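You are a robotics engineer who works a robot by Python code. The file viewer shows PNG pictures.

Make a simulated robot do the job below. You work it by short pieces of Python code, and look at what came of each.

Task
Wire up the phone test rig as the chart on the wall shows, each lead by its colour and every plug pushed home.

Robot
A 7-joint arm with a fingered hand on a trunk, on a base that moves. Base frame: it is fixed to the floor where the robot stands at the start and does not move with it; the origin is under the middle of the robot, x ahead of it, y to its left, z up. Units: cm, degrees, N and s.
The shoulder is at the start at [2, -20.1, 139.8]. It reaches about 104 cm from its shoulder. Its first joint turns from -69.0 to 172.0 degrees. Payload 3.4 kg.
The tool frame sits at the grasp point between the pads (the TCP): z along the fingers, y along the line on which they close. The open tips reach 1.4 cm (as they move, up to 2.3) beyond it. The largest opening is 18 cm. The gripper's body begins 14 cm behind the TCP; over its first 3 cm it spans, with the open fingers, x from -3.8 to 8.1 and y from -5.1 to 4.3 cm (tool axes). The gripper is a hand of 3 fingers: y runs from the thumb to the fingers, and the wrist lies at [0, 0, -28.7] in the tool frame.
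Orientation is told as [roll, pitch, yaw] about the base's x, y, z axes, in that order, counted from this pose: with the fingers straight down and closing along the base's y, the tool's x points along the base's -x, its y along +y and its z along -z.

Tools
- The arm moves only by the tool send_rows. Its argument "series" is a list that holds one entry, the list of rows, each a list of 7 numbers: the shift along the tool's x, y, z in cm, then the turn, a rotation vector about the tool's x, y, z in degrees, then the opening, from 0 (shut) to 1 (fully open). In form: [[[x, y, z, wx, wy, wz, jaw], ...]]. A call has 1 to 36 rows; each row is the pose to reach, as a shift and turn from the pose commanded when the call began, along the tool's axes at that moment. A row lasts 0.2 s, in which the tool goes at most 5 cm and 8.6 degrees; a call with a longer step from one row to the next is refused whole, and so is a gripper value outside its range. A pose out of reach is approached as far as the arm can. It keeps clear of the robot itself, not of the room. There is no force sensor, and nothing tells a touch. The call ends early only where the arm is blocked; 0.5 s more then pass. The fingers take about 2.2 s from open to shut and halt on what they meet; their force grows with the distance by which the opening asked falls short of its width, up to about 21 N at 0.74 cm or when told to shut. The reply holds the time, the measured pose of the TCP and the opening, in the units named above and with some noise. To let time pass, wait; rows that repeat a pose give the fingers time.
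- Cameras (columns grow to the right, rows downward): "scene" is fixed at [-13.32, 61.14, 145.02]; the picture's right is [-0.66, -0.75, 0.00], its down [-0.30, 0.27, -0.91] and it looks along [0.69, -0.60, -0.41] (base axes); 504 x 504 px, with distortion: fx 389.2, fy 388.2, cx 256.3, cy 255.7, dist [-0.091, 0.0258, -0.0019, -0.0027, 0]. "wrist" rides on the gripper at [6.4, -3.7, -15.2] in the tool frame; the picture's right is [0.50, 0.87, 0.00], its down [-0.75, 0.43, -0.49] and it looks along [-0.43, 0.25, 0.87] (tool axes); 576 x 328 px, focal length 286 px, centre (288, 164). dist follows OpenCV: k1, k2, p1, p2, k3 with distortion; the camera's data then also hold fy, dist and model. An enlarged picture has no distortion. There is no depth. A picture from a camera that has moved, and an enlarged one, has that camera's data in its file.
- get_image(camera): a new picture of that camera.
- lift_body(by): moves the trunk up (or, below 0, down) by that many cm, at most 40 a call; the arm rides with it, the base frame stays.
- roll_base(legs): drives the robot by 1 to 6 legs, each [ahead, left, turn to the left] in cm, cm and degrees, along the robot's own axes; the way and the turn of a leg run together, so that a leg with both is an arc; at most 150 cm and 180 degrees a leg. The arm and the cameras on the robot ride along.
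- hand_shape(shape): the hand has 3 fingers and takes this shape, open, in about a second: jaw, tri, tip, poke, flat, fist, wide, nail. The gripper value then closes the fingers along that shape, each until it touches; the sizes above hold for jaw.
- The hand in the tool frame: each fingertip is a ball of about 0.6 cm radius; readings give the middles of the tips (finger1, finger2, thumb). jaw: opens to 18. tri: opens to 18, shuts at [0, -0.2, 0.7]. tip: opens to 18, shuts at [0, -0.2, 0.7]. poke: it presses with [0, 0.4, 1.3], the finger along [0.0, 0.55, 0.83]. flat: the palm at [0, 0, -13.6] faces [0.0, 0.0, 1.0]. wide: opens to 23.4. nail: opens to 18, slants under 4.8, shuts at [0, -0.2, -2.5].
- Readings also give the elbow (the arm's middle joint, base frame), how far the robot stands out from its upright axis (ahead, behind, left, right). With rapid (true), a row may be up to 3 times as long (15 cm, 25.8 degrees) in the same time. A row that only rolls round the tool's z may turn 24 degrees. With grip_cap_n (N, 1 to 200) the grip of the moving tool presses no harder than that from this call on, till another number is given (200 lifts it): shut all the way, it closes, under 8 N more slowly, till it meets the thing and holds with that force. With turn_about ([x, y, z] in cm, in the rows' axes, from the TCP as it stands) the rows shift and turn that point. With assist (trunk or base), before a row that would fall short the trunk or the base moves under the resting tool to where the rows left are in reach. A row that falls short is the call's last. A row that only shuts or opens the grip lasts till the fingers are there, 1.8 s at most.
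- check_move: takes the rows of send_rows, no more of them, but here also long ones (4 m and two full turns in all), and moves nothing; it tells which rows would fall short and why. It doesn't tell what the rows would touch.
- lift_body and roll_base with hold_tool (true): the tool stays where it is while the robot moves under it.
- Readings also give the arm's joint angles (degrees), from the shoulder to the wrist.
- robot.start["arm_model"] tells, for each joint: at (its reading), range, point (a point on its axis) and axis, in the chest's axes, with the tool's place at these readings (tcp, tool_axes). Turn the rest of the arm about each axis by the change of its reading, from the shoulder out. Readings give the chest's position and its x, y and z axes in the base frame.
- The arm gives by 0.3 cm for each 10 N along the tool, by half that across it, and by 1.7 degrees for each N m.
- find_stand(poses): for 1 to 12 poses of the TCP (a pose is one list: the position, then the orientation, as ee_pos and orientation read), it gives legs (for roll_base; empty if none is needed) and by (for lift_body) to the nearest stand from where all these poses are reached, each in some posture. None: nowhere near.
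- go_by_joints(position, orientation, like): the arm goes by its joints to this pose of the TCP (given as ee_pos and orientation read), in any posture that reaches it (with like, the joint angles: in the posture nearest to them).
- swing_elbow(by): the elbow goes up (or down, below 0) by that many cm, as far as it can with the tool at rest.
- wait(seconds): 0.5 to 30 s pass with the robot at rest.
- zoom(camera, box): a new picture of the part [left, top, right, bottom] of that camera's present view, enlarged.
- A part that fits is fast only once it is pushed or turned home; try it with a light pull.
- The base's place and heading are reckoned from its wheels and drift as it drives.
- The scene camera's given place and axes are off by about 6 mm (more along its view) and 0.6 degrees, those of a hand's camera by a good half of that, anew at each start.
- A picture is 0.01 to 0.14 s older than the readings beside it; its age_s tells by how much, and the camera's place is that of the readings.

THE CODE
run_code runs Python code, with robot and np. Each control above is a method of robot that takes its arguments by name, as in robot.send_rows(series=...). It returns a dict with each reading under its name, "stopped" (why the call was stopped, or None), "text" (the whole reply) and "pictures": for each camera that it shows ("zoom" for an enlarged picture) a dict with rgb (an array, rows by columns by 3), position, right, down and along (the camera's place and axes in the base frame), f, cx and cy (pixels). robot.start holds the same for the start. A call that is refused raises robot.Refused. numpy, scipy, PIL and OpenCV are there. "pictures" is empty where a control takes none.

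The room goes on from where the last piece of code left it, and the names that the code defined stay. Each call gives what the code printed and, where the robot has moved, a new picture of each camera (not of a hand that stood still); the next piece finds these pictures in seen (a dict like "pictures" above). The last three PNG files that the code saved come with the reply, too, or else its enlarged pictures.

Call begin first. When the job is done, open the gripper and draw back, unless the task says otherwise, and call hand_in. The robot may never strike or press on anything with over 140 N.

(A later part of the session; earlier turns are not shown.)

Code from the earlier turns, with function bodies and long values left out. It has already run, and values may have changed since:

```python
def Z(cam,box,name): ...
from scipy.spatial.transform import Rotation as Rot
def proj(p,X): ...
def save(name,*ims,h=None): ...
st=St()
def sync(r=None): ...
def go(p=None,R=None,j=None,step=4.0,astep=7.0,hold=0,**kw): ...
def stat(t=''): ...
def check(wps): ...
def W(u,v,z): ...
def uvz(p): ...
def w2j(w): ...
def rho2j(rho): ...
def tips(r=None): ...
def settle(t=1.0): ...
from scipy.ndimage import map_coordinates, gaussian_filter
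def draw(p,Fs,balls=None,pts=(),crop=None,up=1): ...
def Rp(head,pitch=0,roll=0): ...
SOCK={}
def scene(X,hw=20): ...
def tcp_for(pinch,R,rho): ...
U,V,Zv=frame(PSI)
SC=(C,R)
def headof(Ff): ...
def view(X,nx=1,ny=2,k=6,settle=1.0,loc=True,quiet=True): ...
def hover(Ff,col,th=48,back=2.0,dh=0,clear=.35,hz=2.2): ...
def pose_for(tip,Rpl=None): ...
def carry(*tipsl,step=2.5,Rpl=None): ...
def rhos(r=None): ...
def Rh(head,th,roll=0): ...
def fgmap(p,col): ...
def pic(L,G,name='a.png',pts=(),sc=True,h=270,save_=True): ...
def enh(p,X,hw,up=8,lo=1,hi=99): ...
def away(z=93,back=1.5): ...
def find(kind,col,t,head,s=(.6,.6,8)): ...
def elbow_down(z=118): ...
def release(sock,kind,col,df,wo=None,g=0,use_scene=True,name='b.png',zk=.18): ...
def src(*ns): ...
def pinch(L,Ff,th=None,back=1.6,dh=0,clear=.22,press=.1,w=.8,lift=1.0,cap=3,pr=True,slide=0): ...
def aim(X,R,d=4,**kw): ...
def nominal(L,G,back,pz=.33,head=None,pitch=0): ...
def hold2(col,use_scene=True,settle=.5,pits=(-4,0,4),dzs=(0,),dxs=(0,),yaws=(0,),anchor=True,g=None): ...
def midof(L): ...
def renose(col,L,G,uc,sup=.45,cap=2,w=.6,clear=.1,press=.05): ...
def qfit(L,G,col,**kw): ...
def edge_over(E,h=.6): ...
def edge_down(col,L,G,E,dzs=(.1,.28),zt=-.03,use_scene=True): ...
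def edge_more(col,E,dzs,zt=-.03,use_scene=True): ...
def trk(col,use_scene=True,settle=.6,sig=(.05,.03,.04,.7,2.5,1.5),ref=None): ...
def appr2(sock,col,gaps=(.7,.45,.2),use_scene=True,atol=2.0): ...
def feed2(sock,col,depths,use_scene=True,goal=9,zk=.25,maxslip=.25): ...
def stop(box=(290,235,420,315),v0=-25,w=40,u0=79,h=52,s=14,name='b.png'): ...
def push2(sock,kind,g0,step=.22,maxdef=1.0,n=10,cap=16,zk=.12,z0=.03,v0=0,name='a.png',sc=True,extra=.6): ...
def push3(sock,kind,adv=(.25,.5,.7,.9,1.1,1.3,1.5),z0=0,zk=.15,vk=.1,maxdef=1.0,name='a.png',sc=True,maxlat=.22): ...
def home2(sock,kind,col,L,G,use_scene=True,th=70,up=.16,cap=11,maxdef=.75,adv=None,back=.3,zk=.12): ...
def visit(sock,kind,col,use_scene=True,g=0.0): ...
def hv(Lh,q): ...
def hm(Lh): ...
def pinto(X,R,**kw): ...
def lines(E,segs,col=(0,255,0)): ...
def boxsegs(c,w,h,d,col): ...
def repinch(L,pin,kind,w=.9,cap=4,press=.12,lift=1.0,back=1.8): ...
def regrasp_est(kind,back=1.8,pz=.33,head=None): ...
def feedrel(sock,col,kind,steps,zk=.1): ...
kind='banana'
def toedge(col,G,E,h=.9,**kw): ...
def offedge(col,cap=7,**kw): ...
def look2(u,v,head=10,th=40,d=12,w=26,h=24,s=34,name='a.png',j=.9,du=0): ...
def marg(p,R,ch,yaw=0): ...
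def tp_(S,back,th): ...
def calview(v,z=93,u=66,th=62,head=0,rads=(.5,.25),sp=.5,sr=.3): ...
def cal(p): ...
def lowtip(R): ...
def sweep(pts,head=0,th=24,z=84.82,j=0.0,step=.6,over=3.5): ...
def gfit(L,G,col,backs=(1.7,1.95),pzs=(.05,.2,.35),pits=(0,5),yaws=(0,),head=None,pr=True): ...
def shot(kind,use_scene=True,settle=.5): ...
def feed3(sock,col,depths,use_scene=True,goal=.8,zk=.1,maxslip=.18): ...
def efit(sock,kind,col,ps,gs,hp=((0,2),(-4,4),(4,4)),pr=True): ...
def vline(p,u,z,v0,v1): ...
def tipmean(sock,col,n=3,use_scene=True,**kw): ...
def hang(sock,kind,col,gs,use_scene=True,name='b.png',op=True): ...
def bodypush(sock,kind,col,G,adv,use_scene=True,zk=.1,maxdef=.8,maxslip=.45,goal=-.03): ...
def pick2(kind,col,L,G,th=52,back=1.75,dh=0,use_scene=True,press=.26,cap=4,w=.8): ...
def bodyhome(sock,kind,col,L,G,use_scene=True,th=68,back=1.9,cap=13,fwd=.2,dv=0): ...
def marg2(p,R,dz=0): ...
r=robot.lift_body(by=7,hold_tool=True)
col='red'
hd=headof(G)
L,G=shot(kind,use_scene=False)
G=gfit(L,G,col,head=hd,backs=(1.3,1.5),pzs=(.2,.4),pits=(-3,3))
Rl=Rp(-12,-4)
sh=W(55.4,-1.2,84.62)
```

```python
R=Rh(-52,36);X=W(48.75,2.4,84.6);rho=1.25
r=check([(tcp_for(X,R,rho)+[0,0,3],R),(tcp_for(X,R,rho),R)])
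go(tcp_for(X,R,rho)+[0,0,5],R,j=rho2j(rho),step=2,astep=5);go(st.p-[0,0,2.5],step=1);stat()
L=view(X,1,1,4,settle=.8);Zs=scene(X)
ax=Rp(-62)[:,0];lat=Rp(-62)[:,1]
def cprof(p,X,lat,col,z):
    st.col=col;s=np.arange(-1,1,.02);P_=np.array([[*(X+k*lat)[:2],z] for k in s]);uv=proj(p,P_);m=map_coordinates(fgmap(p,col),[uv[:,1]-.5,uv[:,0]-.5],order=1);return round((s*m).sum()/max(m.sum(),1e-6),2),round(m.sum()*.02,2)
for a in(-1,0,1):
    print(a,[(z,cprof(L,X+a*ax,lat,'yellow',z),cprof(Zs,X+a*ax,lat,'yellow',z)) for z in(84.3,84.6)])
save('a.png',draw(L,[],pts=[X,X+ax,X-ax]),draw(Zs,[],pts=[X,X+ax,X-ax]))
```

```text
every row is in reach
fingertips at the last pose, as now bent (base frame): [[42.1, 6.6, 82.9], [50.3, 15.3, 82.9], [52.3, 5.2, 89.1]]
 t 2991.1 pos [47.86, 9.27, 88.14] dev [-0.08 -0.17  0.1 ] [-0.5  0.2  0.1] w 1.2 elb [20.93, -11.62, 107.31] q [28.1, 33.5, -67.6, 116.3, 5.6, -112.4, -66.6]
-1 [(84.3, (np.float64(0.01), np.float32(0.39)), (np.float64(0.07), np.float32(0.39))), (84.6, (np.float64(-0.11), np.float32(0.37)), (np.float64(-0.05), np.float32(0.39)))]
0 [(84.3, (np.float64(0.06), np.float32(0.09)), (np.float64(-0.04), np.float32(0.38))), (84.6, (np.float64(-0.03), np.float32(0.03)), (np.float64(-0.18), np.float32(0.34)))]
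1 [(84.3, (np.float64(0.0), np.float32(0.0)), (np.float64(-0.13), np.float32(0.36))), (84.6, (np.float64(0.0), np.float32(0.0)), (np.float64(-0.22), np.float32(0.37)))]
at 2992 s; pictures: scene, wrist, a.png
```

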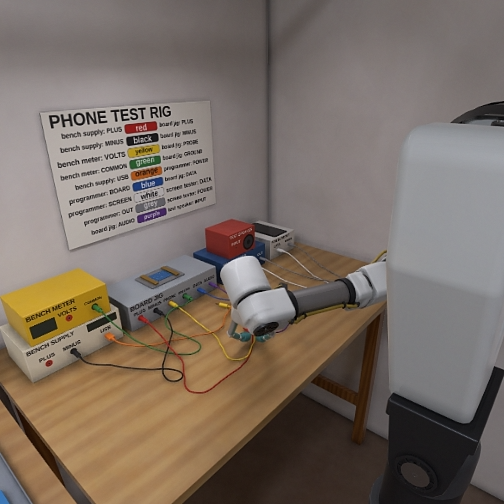

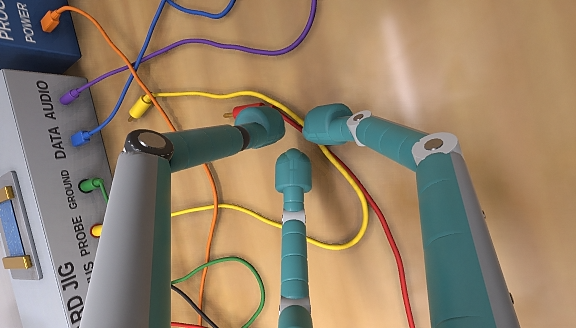

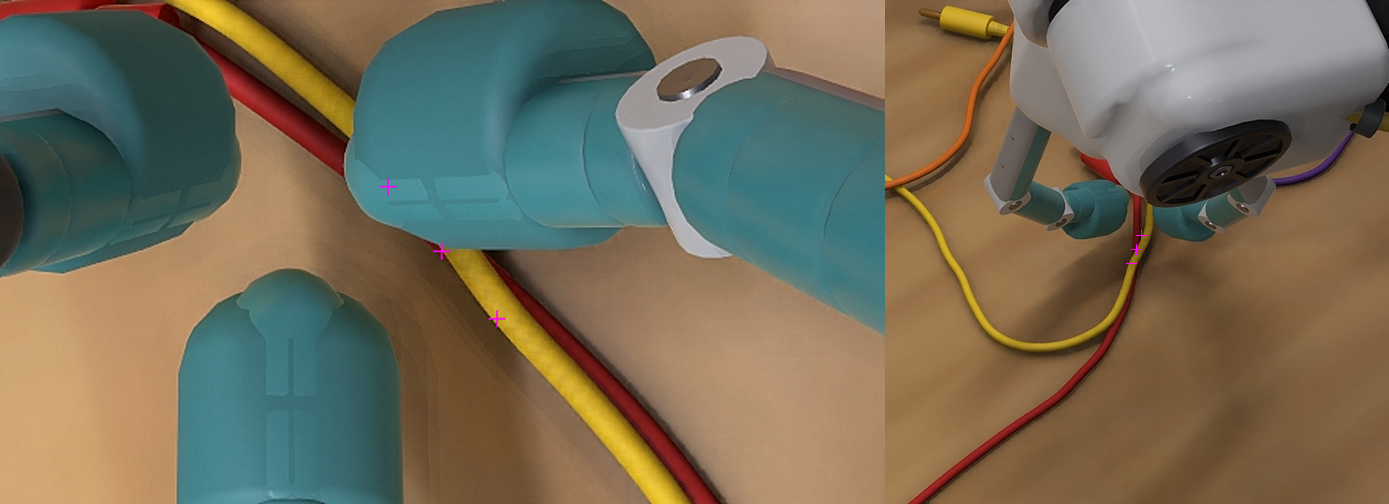

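```python
H=dict(kind='pin',t=X-.6*ax-.11*lat,R=Rp(-53))
pinch(L,H,th=36,back=0,clear=.2,press=.1,w=.1,cap=3.5,lift=0);go(hold=2);print(rhos())
go(st.p+[0,0,2.5],step=.4,hold=1);L=view(st.p,1,1,2.2,settle=.5);save('a.png',L['rgb'],scene(st.p,50)['rgb']);stat()
```

```text
shut t 2996.1 z [84.83 84.91 85.37] [0.63 0.64 0.52] 0.02 dev [-0.19  0.05  0.3 ]
[0.63 0.64 0.52]
 t 2999.7 pos [47.51, 10.07, 87.97] dev [-0.01 -0.11  0.08] [-0.13  0.14  0.24] w 0.02 elb [20.54, -10.91, 106.94] q [27.8, 32.4, -67.6, 115.9, 5.0, -113.1, -65.3]
at 3000 s; pictures: scene, wrist, a.png
```

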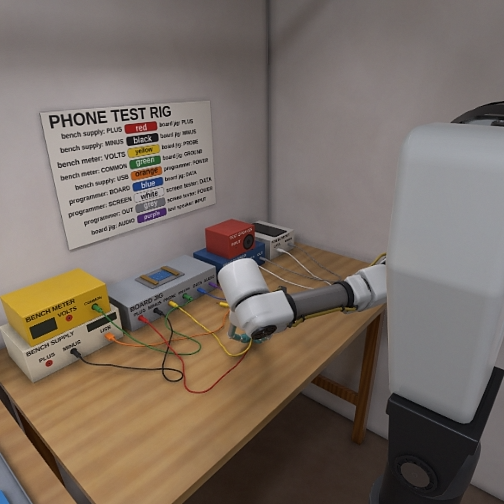

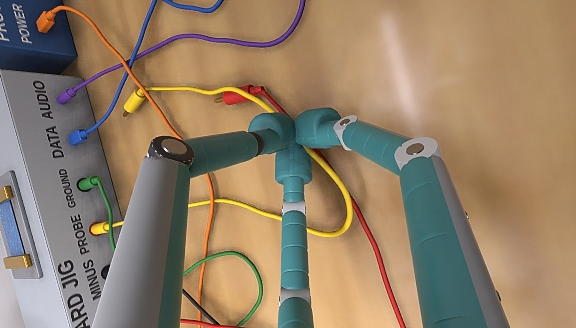

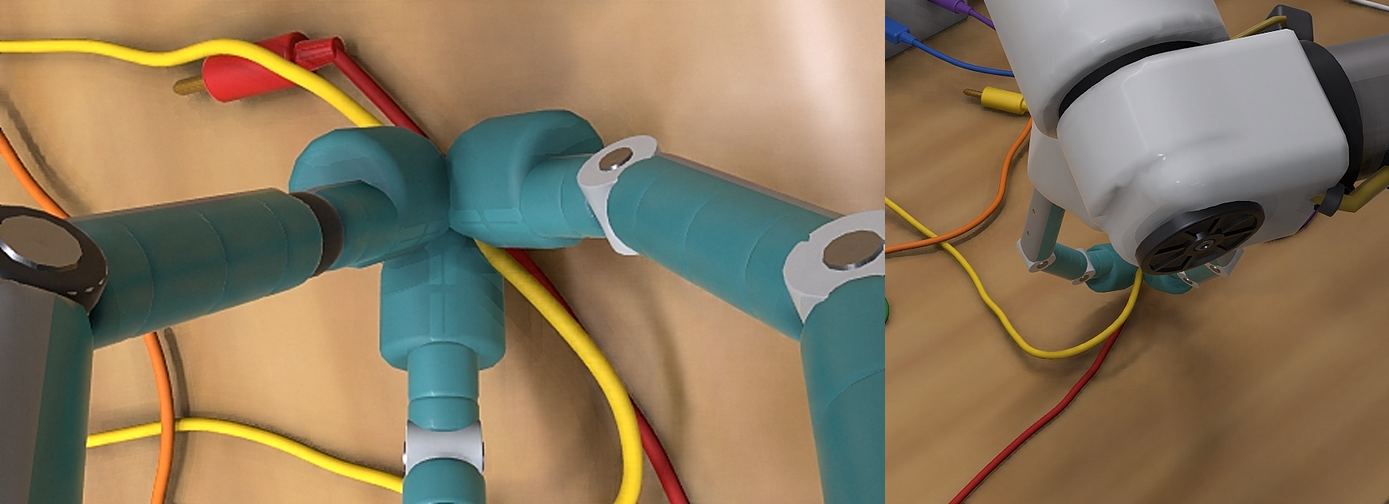

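```python
pinto(W(50.5,3,90),Rh(-45,38),step=.7,astep=3);pinto(W(54,7,90.5),Rh(-45,38),step=.7,astep=3,hold=1);Z('scene',(200,290,300,390),'b.png')
pinto(W(54.5,10,88.5),Rh(-45,38),step=.7,astep=3,hold=1);settle(.5);stat()
```

```text
t 3006.0 pos [52.22, 17.97, 89.37] dev [ 0.01 -0.09  0.04] [-0.1  0.2 -0. ] w 0.02 elb [24.77, -4.6, 107.36] q [35.3, 23.6, -72.0, 107.0, 4.9, -111.0, -71.1]
at 3006 s; pictures: scene, wrist, b.png
```

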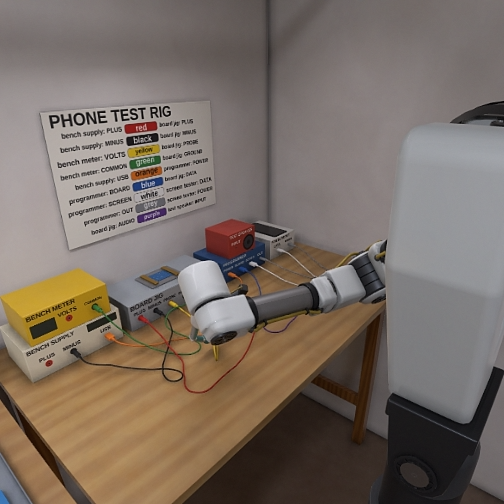

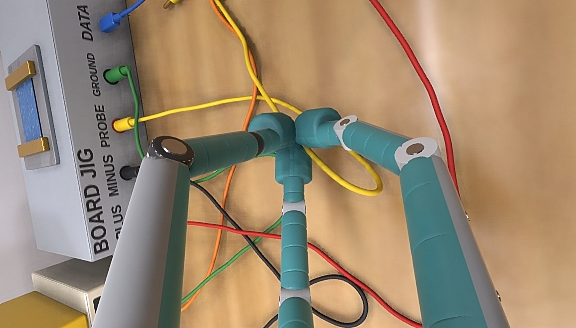

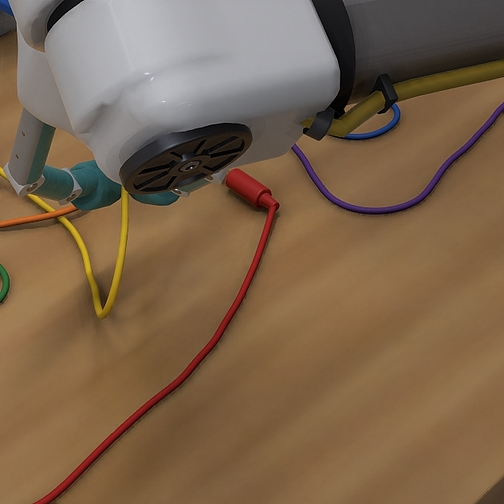

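```python
pinto(W(54,9.5,85.7),Rh(-45,38),step=.6,hold=1);go(j=w2j(1.8),hold=2);go(st.p+[0,0,4],step=1);go(st.p+[0,0,4],Rh(-10,40),step=1.5,astep=5)
q=look2(59,3,head=0,th=40,d=14,j=.9,w=32,h=30,s=30);stat();Z('scene',(150,290,290,400),'b.png')
```

```text
t 3014.9 pos [53.03, 5.38, 96.21] dev [ 0.01 -0.12 -0.  ] [-0.31  0.06 -0.1 ] w 16.4 elb [16.79, -28.07, 123.27] q [35.2, 68.1, -71.8, 132.4, 13.1, -65.8, -102.7]
at 3015 s; pictures: scene, wrist, a.png, b.png
```

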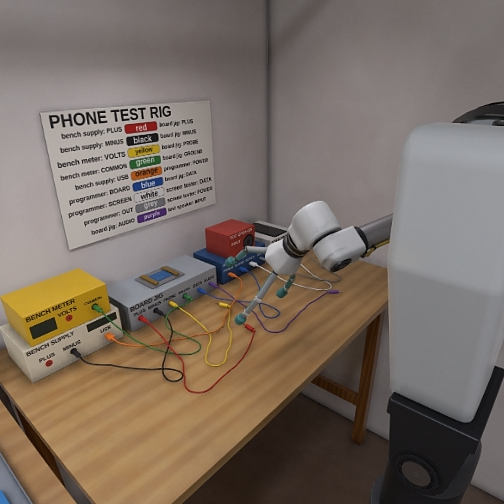

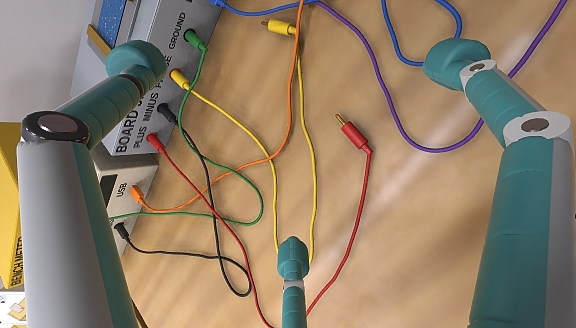

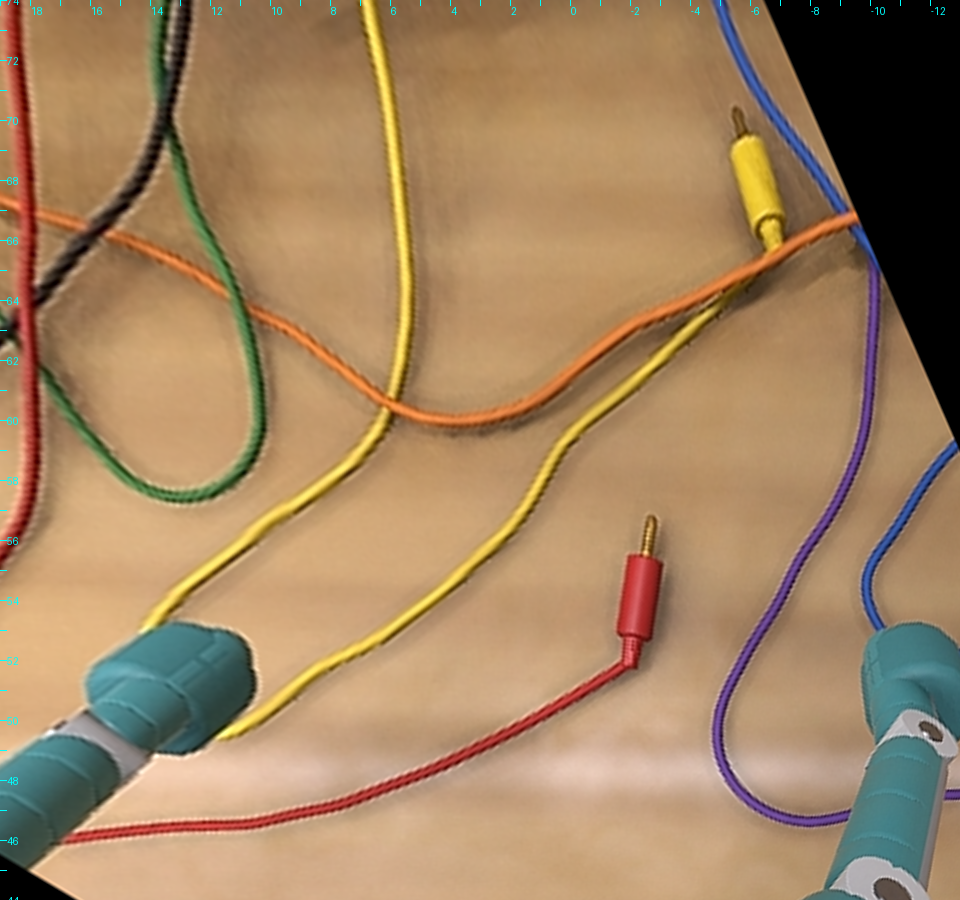

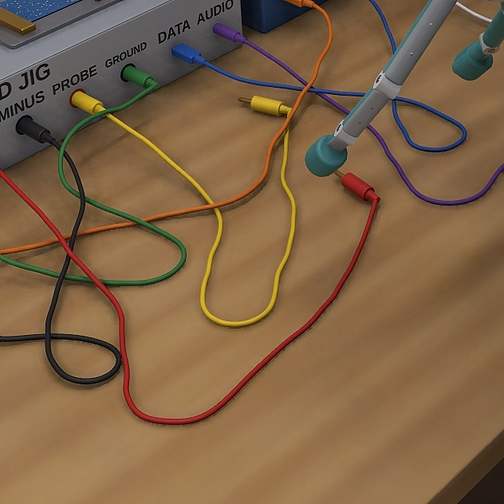

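```python
sock='uPLUS';S=SOCK[sock];col='red'
aim(W(54,-2.3,84.6),Rh(-8,50),d=6,j=.25,step=2,astep=5);elbow_down(110)
L,G=find(kind,col,W(55.4,-2.5,84.6),-8,s=(.4,.3,6))
L,G=hover(G,col,th=52,back=1.8);L,G=pick2(kind,col,L,G,back=1.8,press=.34);stat()
R68=Rh(0,68);r=check([pose_for(t) for t in (W(60,30,90),S-5*U,S+1.5*U)]+[(S-3.5*U-R68@[0,0,.71],R68),(S-.7*U-R68@[0,0,.71],R68)])
```

```text
elbow t 3019.4 pos [50.34, 3.26, 89.23] dev [0. 0. 0.] [0. 0. 0.] w 4.49 elb [4.15, -23.21, 110.11] q [-7.9, 49.4, -38.4, 123.0, -17.5, -60.5, -106.7]
find sh [55.26 -2.55 84.6 ] head -8.6 pitch -0.1 roll -0.0 n [174, 74] inl [0.89, 0.92]
hover sh [55.27 -2.56 84.61] head -8.6 pitch -0.3 roll 0.0 n [206] inl [0.94] sd [0.02 0.01 0.02 0.01 0.28 0.14]
 shut t 3028.4 z [84.6  84.62 85.71] [1.18 1.2  0.98] 1.37 dev [-0.02 -0.04 -0.16]
[84.56 84.62 85.59] [1.08 1.12 0.89]
[130, 125, 123, 120, 112, 100] sh [55.3  -2.62 85.9 ] head -8.5 pitch -1.7 roll -0.3 n [98, 25] inl [0.82, 1.0] pin [-1.78 -0.02  0.05] [1.08 1.03 0.92]
 t 3031.0 pos [53.22, 5.55, 86.66] dev [ 0.16 -0.09 -0.11] [-0.26  0.19 -0.25] w 1.39 elb [5.19, -19.69, 106.97] q [-3.8, 42.6, -40.7, 114.9, -21.9, -58.4, -106.6]
every row is in reach
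fingertips at the last pose, as now bent (base frame): [[69.8, 50.6, 86.7], [69.5, 52.6, 86.7], [70.1, 51.7, 87.9]]
at 3031 s; pictures: scene, wrist, a.png
```

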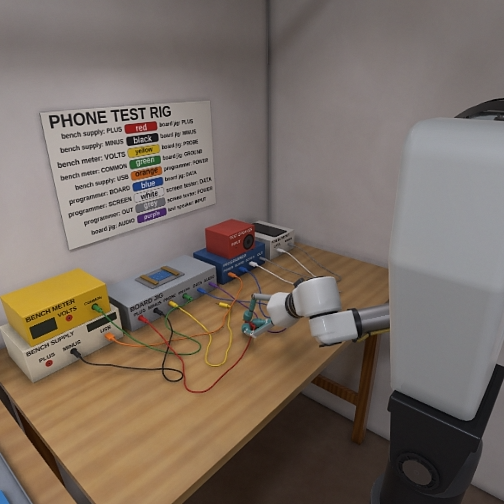

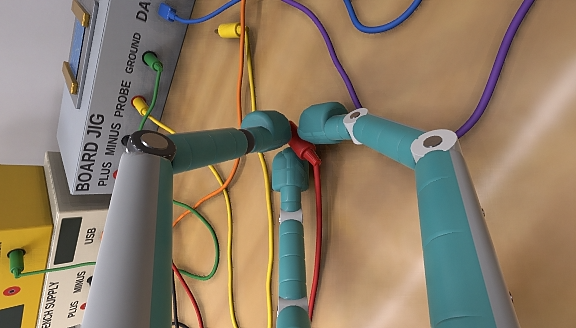

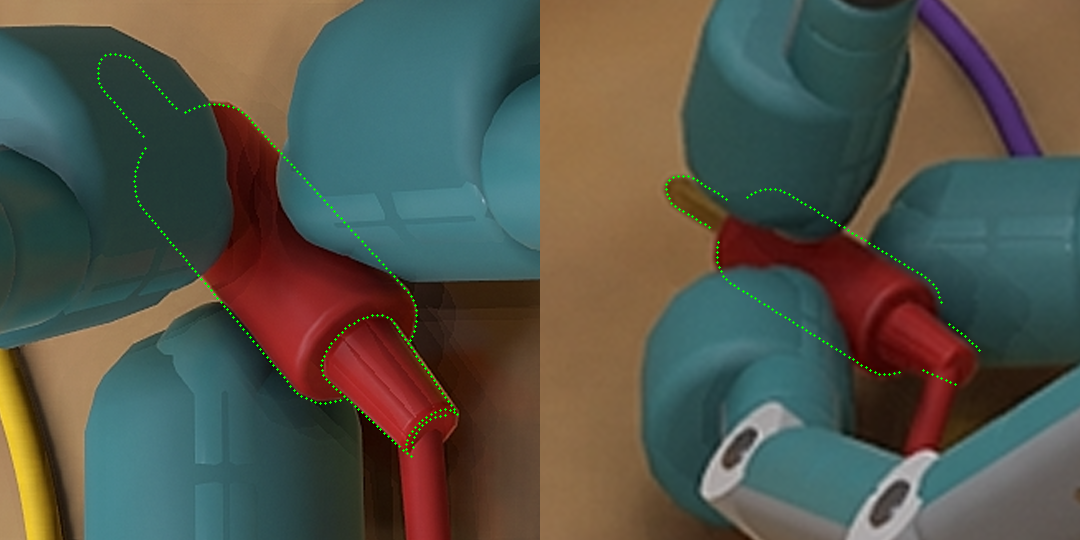

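```python
go(grip_cap_n=5,hold=1)
carry(W(53,1,91),W(50,12,97),step=1.2);carry(W(52,26,97),step=1.2);Z('scene',(40,290,280,440),'b.png');stat()
carry(W(60,38,93),W(68,41,89.5),step=1.2);stat();carry(S-4*U,step=.8)
L,G=shot(kind,use_scene=False);G=gfit(L,G,col,backs=(1.8,),pzs=(.05,.2),pits=(-3,0,4));pic(L,G);stat();Z('scene',(20,290,260,440),'c.png')
```

```text
t 3038.3 pos [44.24, 32.65, 97.43] dev [ 0.01 -0.17 -0.32] [-0.21 -0.03 -0.03] w 1.11 elb [8.74, -0.18, 99.26] q [8.1, 12.9, -62.9, 120.9, -34.8, -87.7, -120.8]
 t 3043.1 pos [58.02, 49.91, 90.23] dev [ 0.16 -0.09 -0.02] [-0.21 -0.03 -0.03] w 1.0 elb [18.04, 15.13, 103.97] q [26.5, -7.9, -63.0, 73.1, -29.9, -70.0, -109.1]
[76, 76, 74, 74, 68, 66] sh [71.89 40.86 86.61] head 1.6 pitch -7.0 roll -0.1 n [85] inl [0.89] pin [-1.73 -0.    0.17] [1.03 0.98 0.54]
 t 3045.6 pos [63.26, 50.69, 87.62] dev [ 0.19 -0.02 -0.29] [-0.22  0.07 -0.23] w 1.0 elb [20.82, 17.43, 105.99] q [32.0, -10.4, -62.3, 59.5, -27.9, -61.5, -105.7]
at 3046 s; pictures: scene, wrist, b.png, a.png, c.png
```

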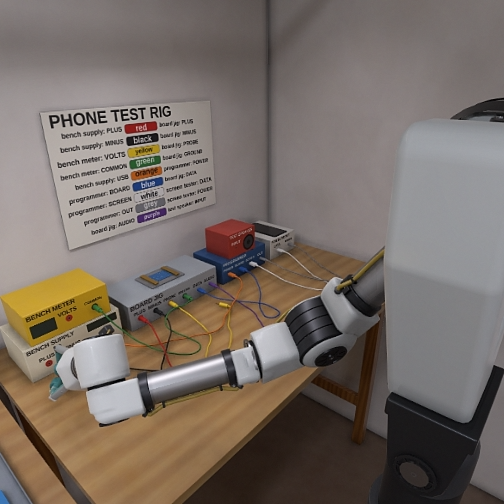

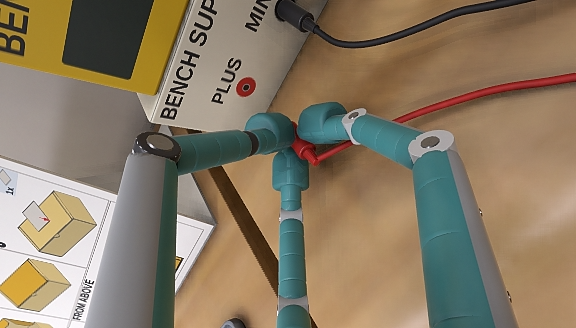

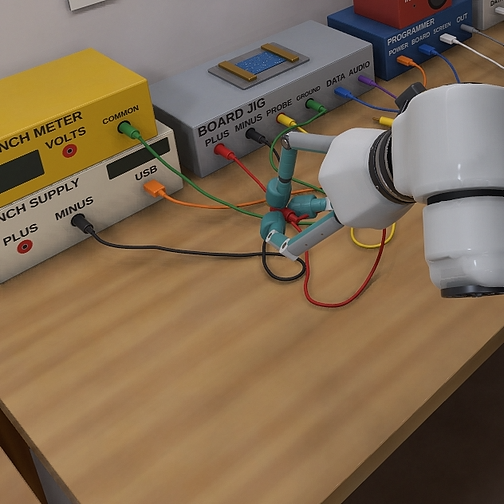

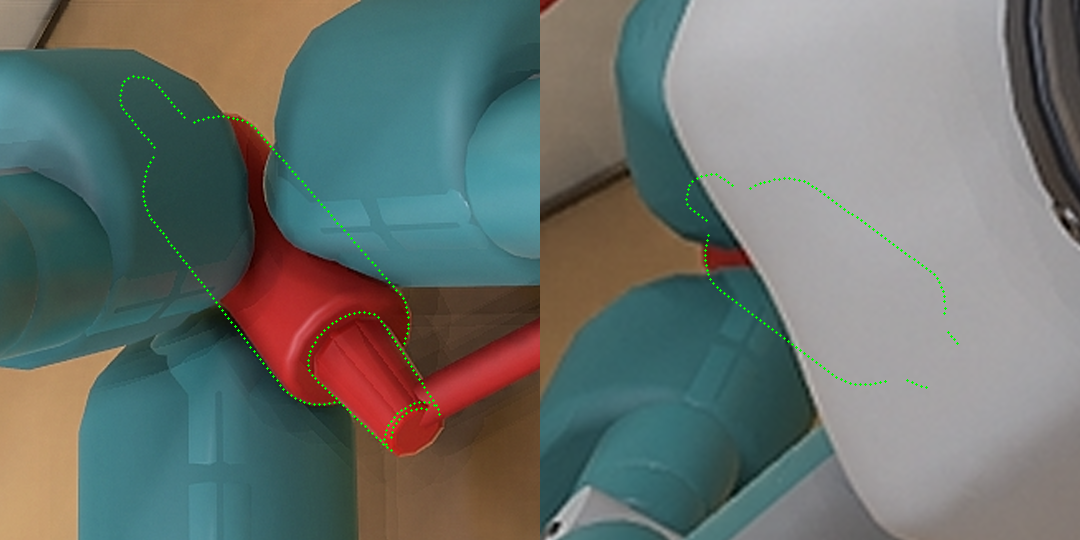

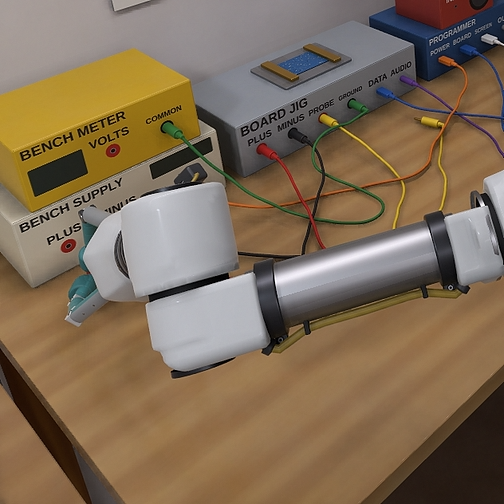

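```python
r=robot.swing_elbow(by=7);d0=st.p.copy();st.r=robot.wait(seconds=1.2);stat('swing')
def rollhand(a):
    g=dict(st.g);g['R']=g['R']@Rot.from_euler('x',-a,degrees=True).as_matrix();st.g=g;st.ref=dict(g)
rollhand(16);carry(S-4*U,step=.8);stat()
L,G=shot(kind);G=gfit(L,G,col,backs=(1.75,),pzs=(.05,.2),pits=(-3,0,3),yaws=(-2,0,2));pic(L,G)
```

```text
swing t 3048.7 pos [63.18, 50.63, 87.77] dev [ 0.11 -0.08 -0.14] [-0.11 -0.02 -0.23] w 0.99 elb [30.37, 13.51, 113.04] q [52.1, -2.3, -97.4, 65.0, -1.6, -67.9, -81.9]
 t 3050.1 pos [63.22, 50.38, 87.7] dev [ 0.26 -0.12 -0.22] [-0.06  0.17  0.02] w 0.99 elb [28.8, 10.25, 110.32] q [47.5, 2.3, -95.6, 66.7, -16.7, -60.5, -62.4]
[113, 110, 107, 104, 98, 97] sh [71.86 40.77 86.98] head -1.9 pitch 2.8 roll -0.0 n [82, 22] inl [0.87, 0.95] pin [-1.73 -0.07  0.14] [1.03 0.98 0.54]
at 3051 s; pictures: scene, wrist, a.png
```

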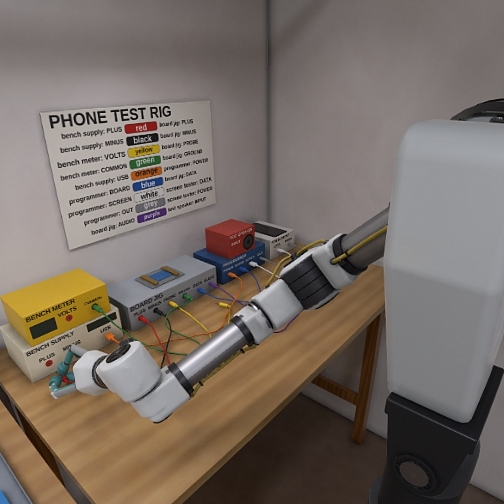

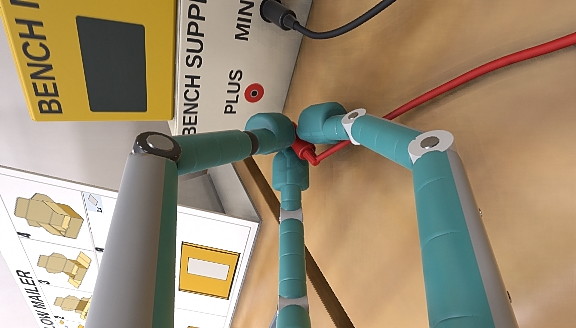

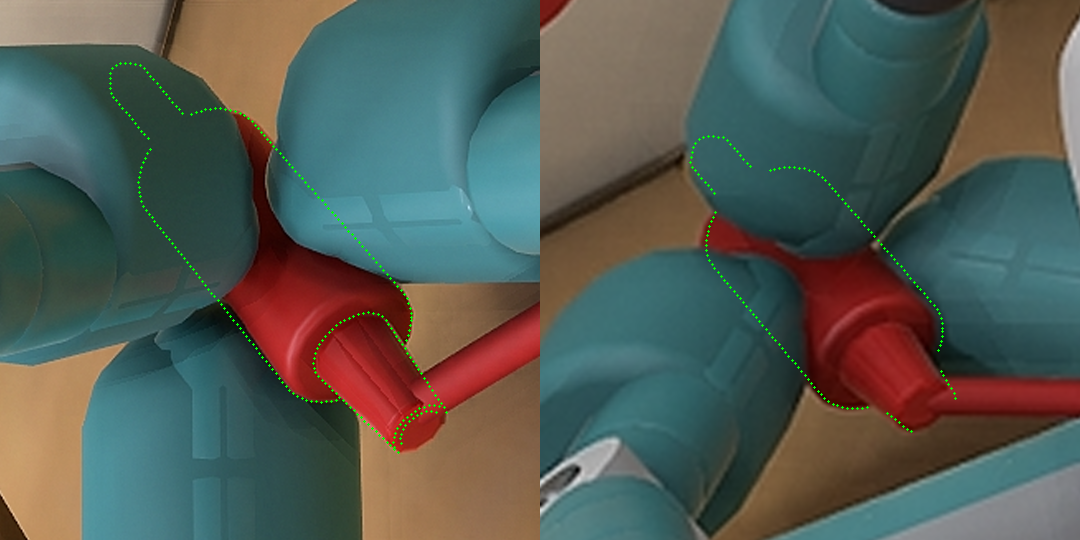

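```python
Zs=scene(S);Lw=view(S,1,1,6,settle=.5);ring=[S,S+.8*V,S-.8*V,S+.8*Zv,S-.8*Zv]
save('b.png',draw(enh(Zs,S,60,4),[],pts=ring),draw(enh(Lw,S,120,2),[],pts=ring))
def ringc(p,S,col='red',r=.95):
    s=np.arange(-r-.3,r+.3,.02);a,b=np.meshgrid(s,s);X=S+a[...,None]*V+b[...,None]*Zv;uv=proj(p,X.reshape(-1,3));st.col=col
    m=map_coordinates(fgmap(p,col),[uv[:,1]-.5,uv[:,0]-.5],order=1).reshape(a.shape)*(np.hypot(a,b)<r+.25);return (a*m).sum()/m.sum(),(b*m).sum()/m.sum(),m.sum()*.0004
print(ringc(Zs,S),ringc(Lw,S))
```

```text
(np.float64(-0.007571682048970942), np.float64(0.060456935590011515), np.float32(1.6418576)) (np.float64(-0.01263881012705564), np.float64(0.013274435479388233), np.float32(1.7107408))
at 3051 s; pictures: scene, wrist, b.png
```

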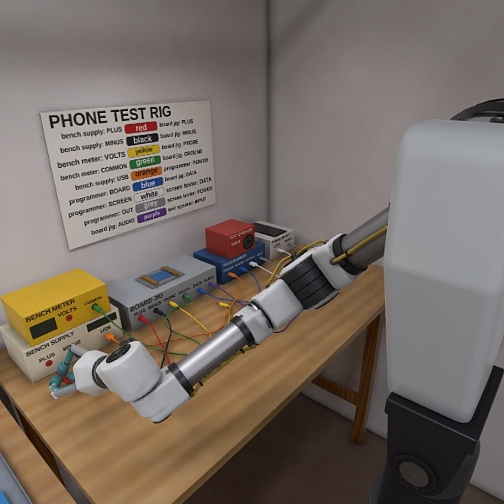

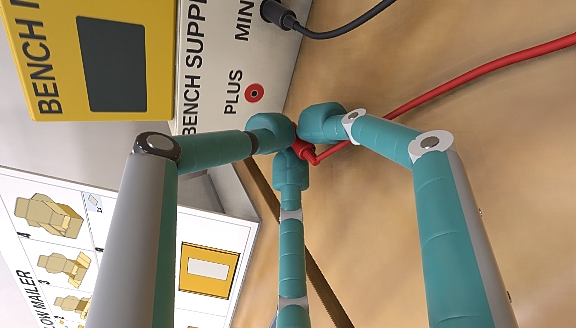

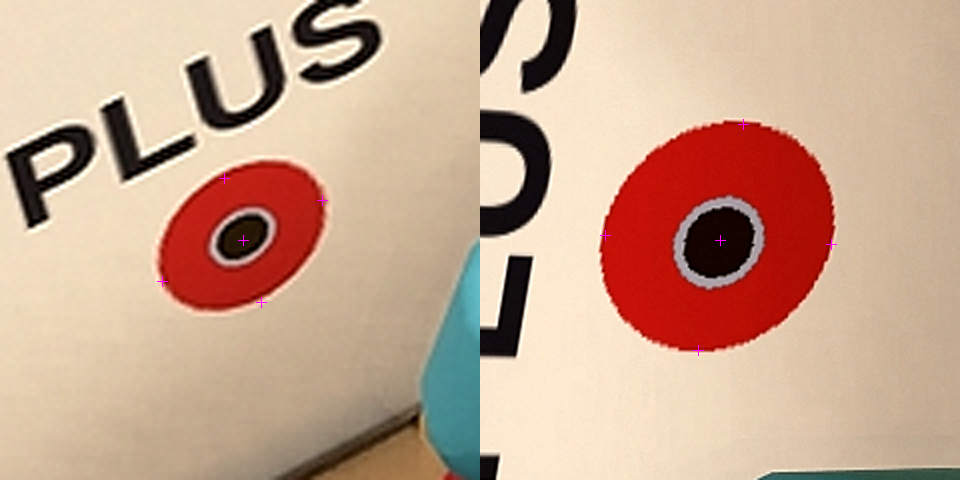

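```python
SC0=(SC[0].copy(),SC[1].copy());SC=(SC0[0]-.05*Zv,SC0[1])
carry(S-3*U,step=.8);L,G=shot(kind);G=gfit(L,G,col,backs=(1.75,),pzs=(.05,.2),pits=(-3,0,3),yaws=(-2,0,2))
L,G=appr2(sock,col);L,G,m=tipmean(sock,col,3);pic(L,G,'c.png',pts=[S]);stat()
```

```text
[105, 104, 100, 99, 98, 98] sh [72.89 40.87 86.93] head 1.1 pitch -1.7 roll 0.2 n [86, 19] inl [0.8, 0.95] pin [-1.74 -0.09  0.17] [1.03 0.98 0.54]
 appr [-0.72  0.07  0.06] dtip [-0.   -0.02  0.04] drot [-0.  -0.5 -0.3] [87, 16] [0.9, 1.0]
 appr [-0.44 -0.04 -0.02] dtip [-0.   -0.02  0.04] drot [-0.  -0.6 -0.3] [86, 15] [0.88, 1.0]
 appr [-0.16  0.   -0.01] dtip [-0.   -0.01  0.02] drot [-0.  -0.3 -0. ] [92, 13] [0.84, 1.0]
pin [-1.73 -0.08  0.16]
   [-0.18  0.05 -0.06] ead 0.9 pitch -0.6 roll -0.0 n [86, 20] inl [0.83, 0.85]
pin [-1.73 -0.09  0.17]
   [-0.17  0.05 -0.06] ead 0.8 pitch -0.5 roll -0.0 n [84, 20] inl [0.81, 0.95]
pin [-1.73 -0.08  0.16]
   [-0.18  0.04 -0.06] ead 0.9 pitch -0.5 roll -0.0 n [87, 19] inl [0.84, 0.95]
 t 3059.3 pos [66.83, 51.09, 87.86] dev [ 0.16 -0.02 -0.23] [-0.09 -0.06  0.18] w 1.0 elb [30.06, 11.84, 111.82] q [49.9, 0.6, -94.6, 60.4, -13.2, -54.1, -64.3]
at 3059 s; pictures: scene, wrist, c.png
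```

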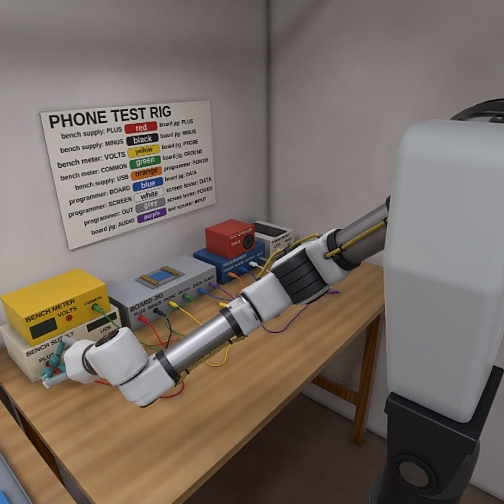

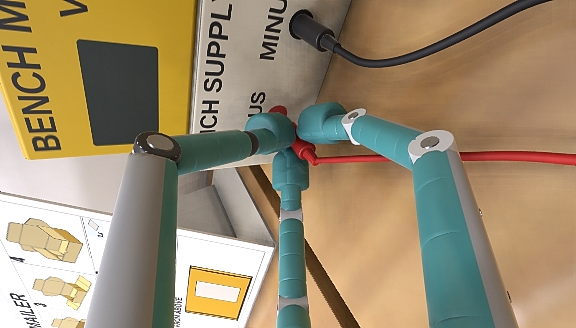

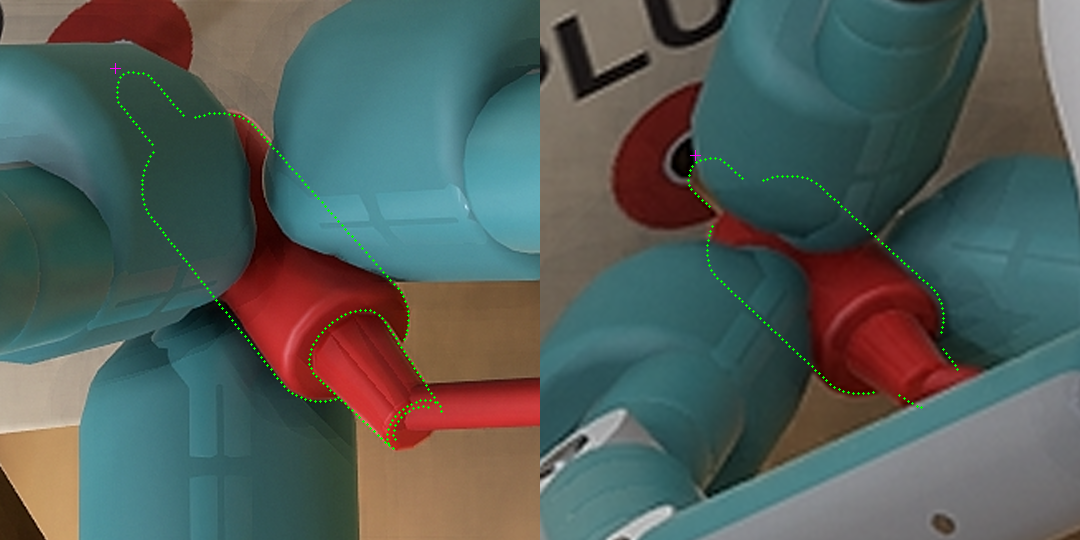

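```python
st.off=st.off-.02*V+.025*Zv;st.ref=dict(st.g);L,G,give=feed3(sock,col,[.15,.4,.62,.85],goal=.72)
```

```text
pin [-1.75 -0.09  0.17]
 feed 0.15 hand [ 0.15 -0.02 -0.04] tip [ 0.16  0.04 -0.01] give 0.00 ead 1.6 pitch 0.1 roll -0.0 n [86, 18] inl [0.92, 0.94] [1.03 0.98 0.54]
pin [-1.68 -0.08  0.13]
 feed 0.4 hand [ 0.36 -0.03  0.02] tip [0.34 0.04 0.04] give 0.04 ead 1.4 pitch 0.2 roll 0.0 n [83, 16] inl [0.89, 1.0] [1.03 1.   0.54]
pin [-1.65 -0.09  0.15]
 feed 0.62 hand [ 0.51  0.02 -0.04] tip [ 0.45  0.12 -0.05] give 0.11 ead 1.8 pitch -0.1 roll 0.0 n [86, 15] inl [0.87, 0.93] [1.03 1.   0.54]
pin [-1.65 -0.08  0.14]
 feed 0.85 hand [ 0.76 -0.01  0.04] tip [ 0.7   0.07 -0.01] give 0.09 ead 1.6 pitch -1.1 roll 0.0 n [86, 13] inl [0.76, 0.92] [1.03 1.   0.54]
at 3065 s; pictures: scene, wrist, a.png
```

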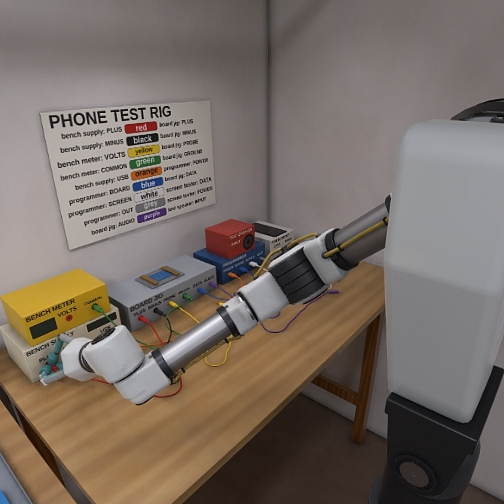

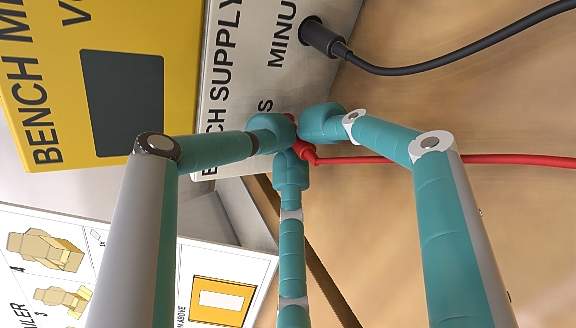

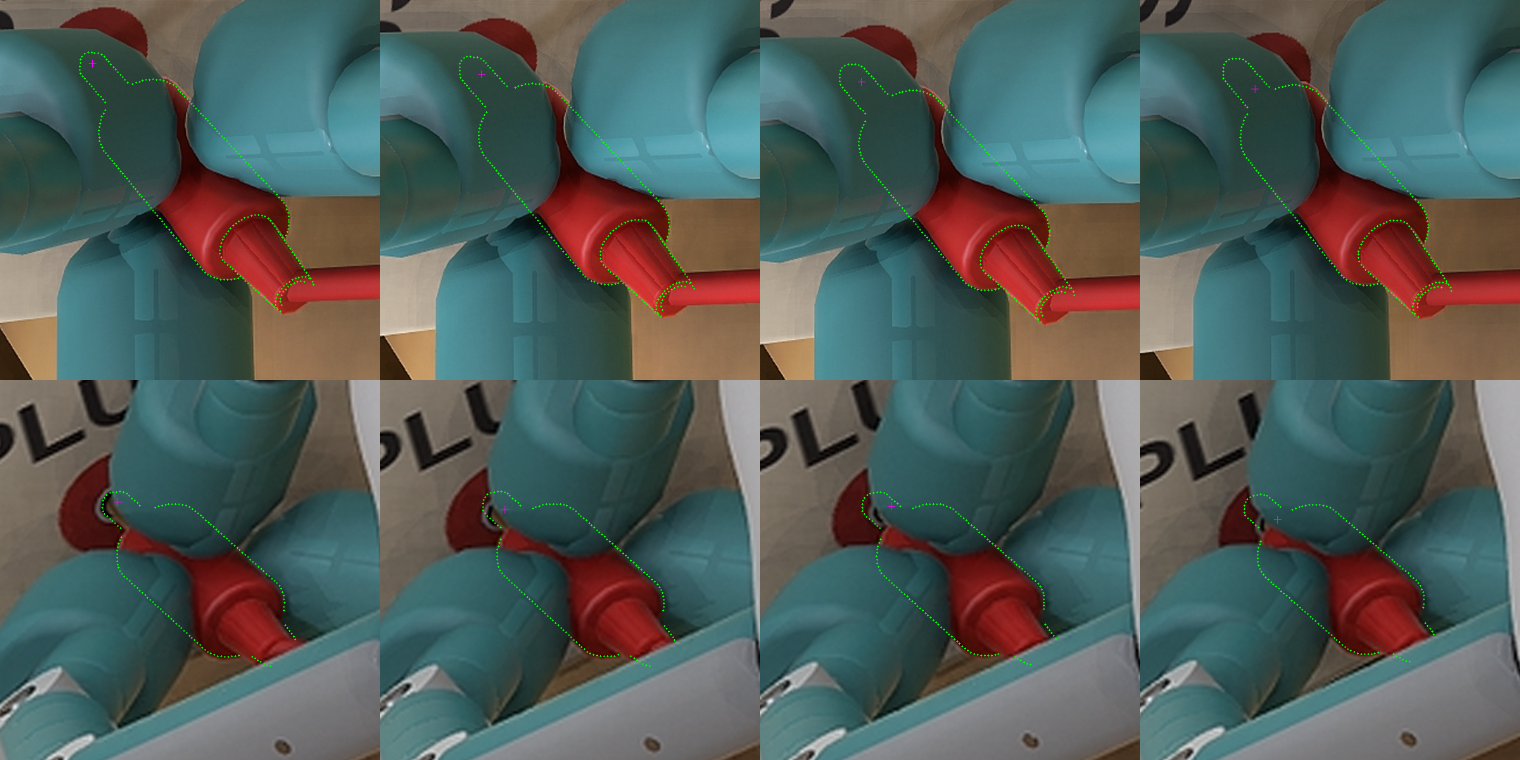

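```python
L,G=hang(sock,kind,col,(.6,.75,.9))
if .3<G['gap']<1.05 and G['n'][0]>90: L,G,give=bodyhome(sock,kind,col,L,G,th=68,back=2.0,dv=-.04);stat()
```

```text
gap 0.669 sh [76.58 40.94 87.12] head 0.2 pitch 3.3 roll -0.0 n [144, 73] inl [0.73, 0.73] [158, 154, 152, 97, 95]
 cage [1.08 1.3  1.33] 1.63 [[74.43, 39.97, 86.66], [74.32, 42.05, 86.49], [75.04, 40.88, 88.36]] [74.59 40.93 87.  ]
[0.87 1.02 1.07]
 push 0.15 give [ 0.14 -0.06  0.02] centre [-2.46  0.02  0.  ] gap 0.67 back 1.79 ead -3.1 pitch -1.0 roll -0.0 n [83, 19] inl [0.84, 0.74] [0.94 1.02 1.07]
 push 0.4 give [ 0.29 -0.07  0.  ] centre [-2.36  0.03  0.04] gap 0.61 back 1.76 ead -3.2 pitch -0.7 roll -0.0 n [88, 22] inl [0.84, 0.77] [0.88 1.12 1.07]
 push 0.65 give [ 0.42 -0.08  0.01] centre [-2.24  0.04  0.04] gap 0.51 back 1.73 ead -3.4 pitch -0.6 roll -0.0 n [87, 20] inl [0.86, 0.95] [0.88 1.12 1.07]
 push 0.9 give [ 0.55 -0.08  0.01] centre [-2.12  0.04  0.06] gap 0.43 back 1.69 ead -2.9 pitch -0.7 roll -0.0 n [93, 25] inl [0.83, 0.64] [0.89 1.12 1.07]
 push 1.15 give [ 0.45 -0.1   0.01] centre [-1.77  0.06  0.08] gap 0.08 back 1.69 ead -3.0 pitch -0.9 roll -0.0 n [94, 24] inl [0.81, 0.79] [0.89 1.06 0.94]
 push 1.4 give [ 0.56 -0.09  0.03] centre [-1.63  0.05  0.05] gap -0.03 back 1.66 ead -2.5 pitch -0.7 roll -0.0 n [99, 19] inl [0.88, 0.79] [0.89 1.06 0.95]
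 push 1.65 give [ 0.75 -0.08  0.02] centre [-1.57  0.05  0.06] gap -0.03 back 1.61 ead -2.7 pitch -0.6 roll -0.0 n [97, 21] inl [0.87, 0.71] [1.03 1.12 0.93]
 t 3086.0 pos [68.24, 51.55, 87.44] dev [-0.57 -0.11 -0.24] [-0.04  0.3   0.2 ] w 1.52 elb [27.91, 17.33, 111.85] q [49.8, -8.5, -101.7, 43.2, -19.3, -56.5, -67.3]
at 3086 s; pictures: scene, wrist, b.png, a.png
```

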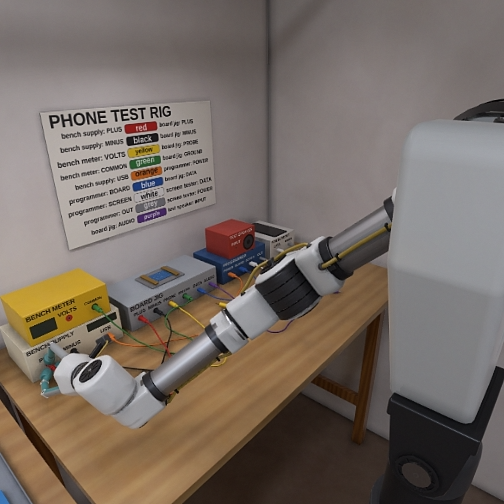

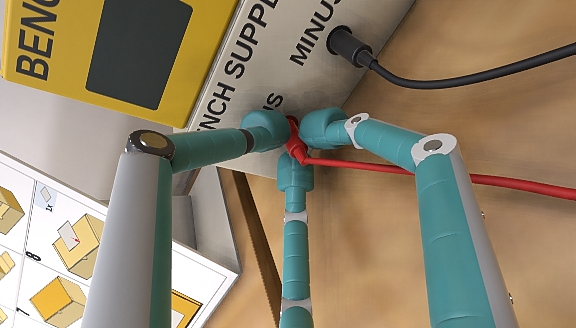

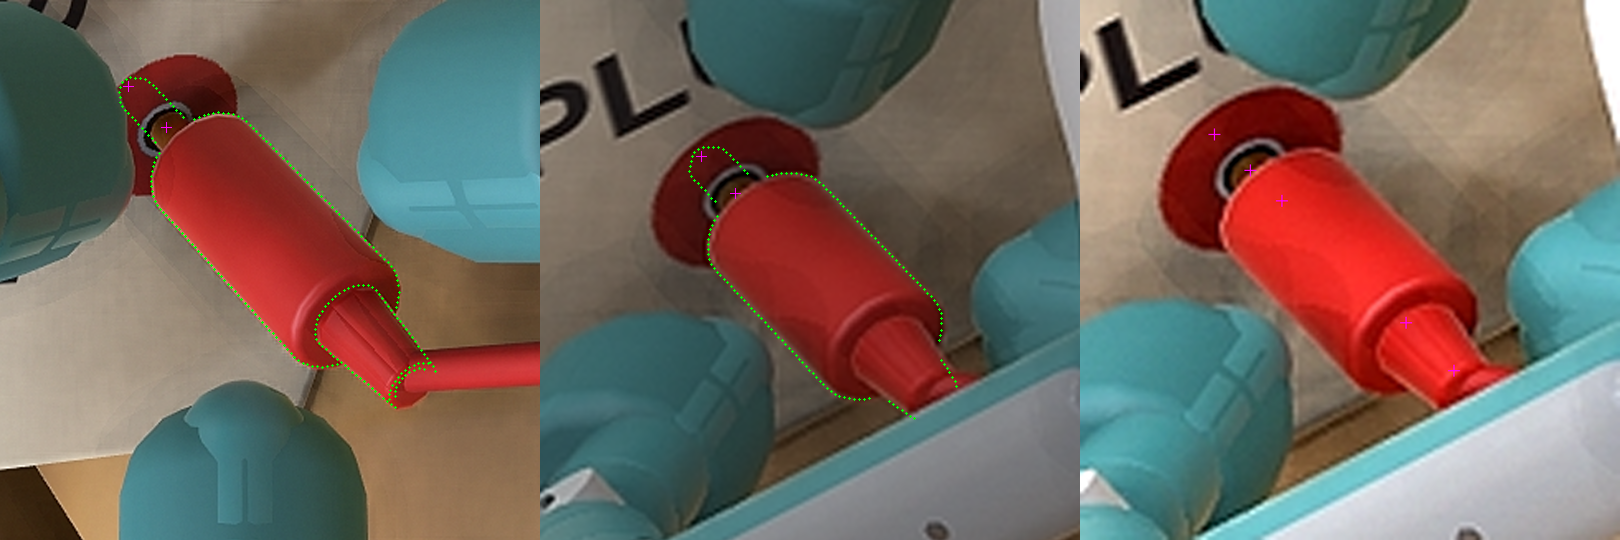

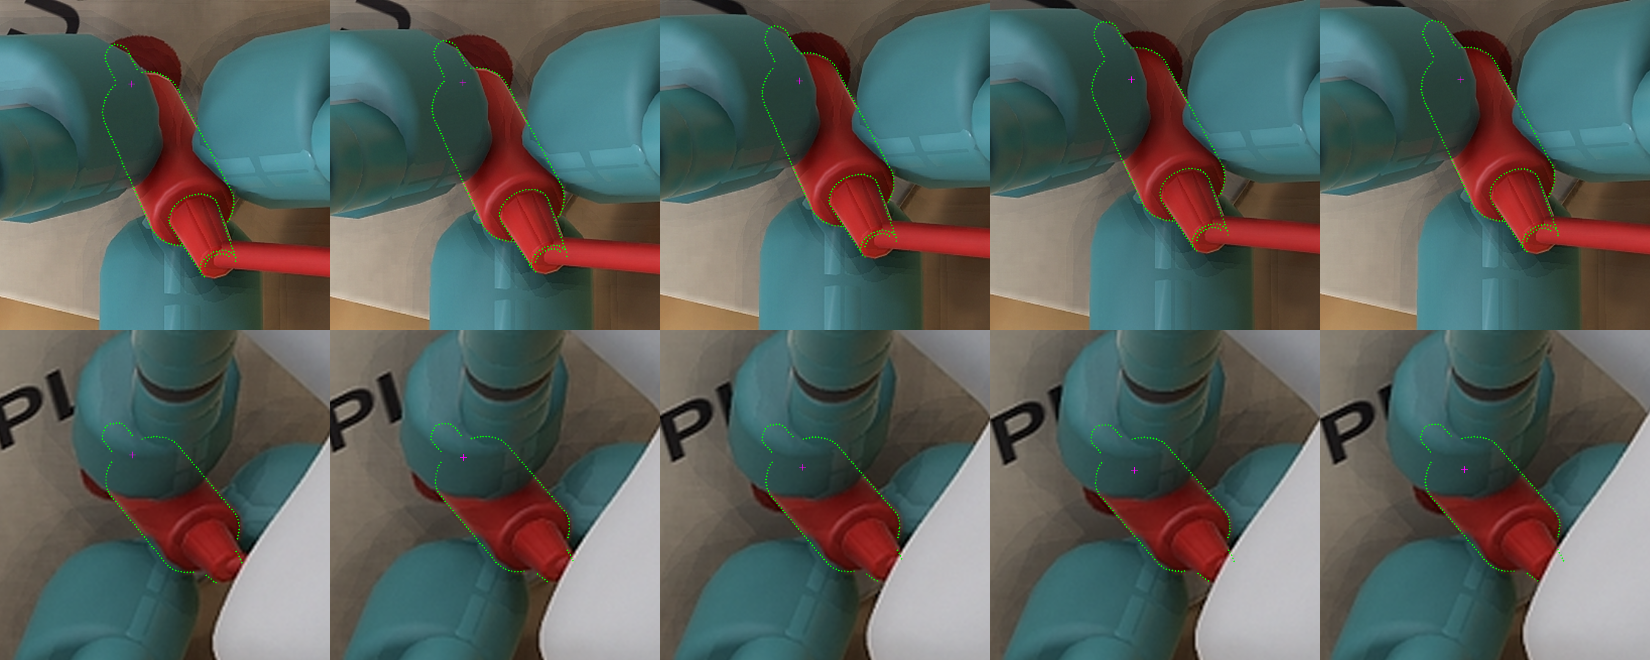

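```python
import inspect
L,G=release(sock,kind,col,give,g=0)
G=efit(sock,kind,col,G['ps'],(-.08,.05,.2))
SC=SC0
away(z=97)
print(uvz(st.p))
```

```text
seat gap -0.057 sh [77.31 40.96 87.18] head -1.4 pitch 0.9 roll 0.0 n [142, 65] inl [0.89, 0.89] sd [0.02 0.01 0.02 0.01 0.45 0.35]
gap -0.058 sh [77.31 40.96 87.18] head -1.5 pitch 1.0 roll 0.0 n [142, 65] inl [0.87, 0.85] [179, 179, 179, 137, 131]
[72.82 41.05 97.  ]
at 3093 s; pictures: scene, wrist, b.png
```

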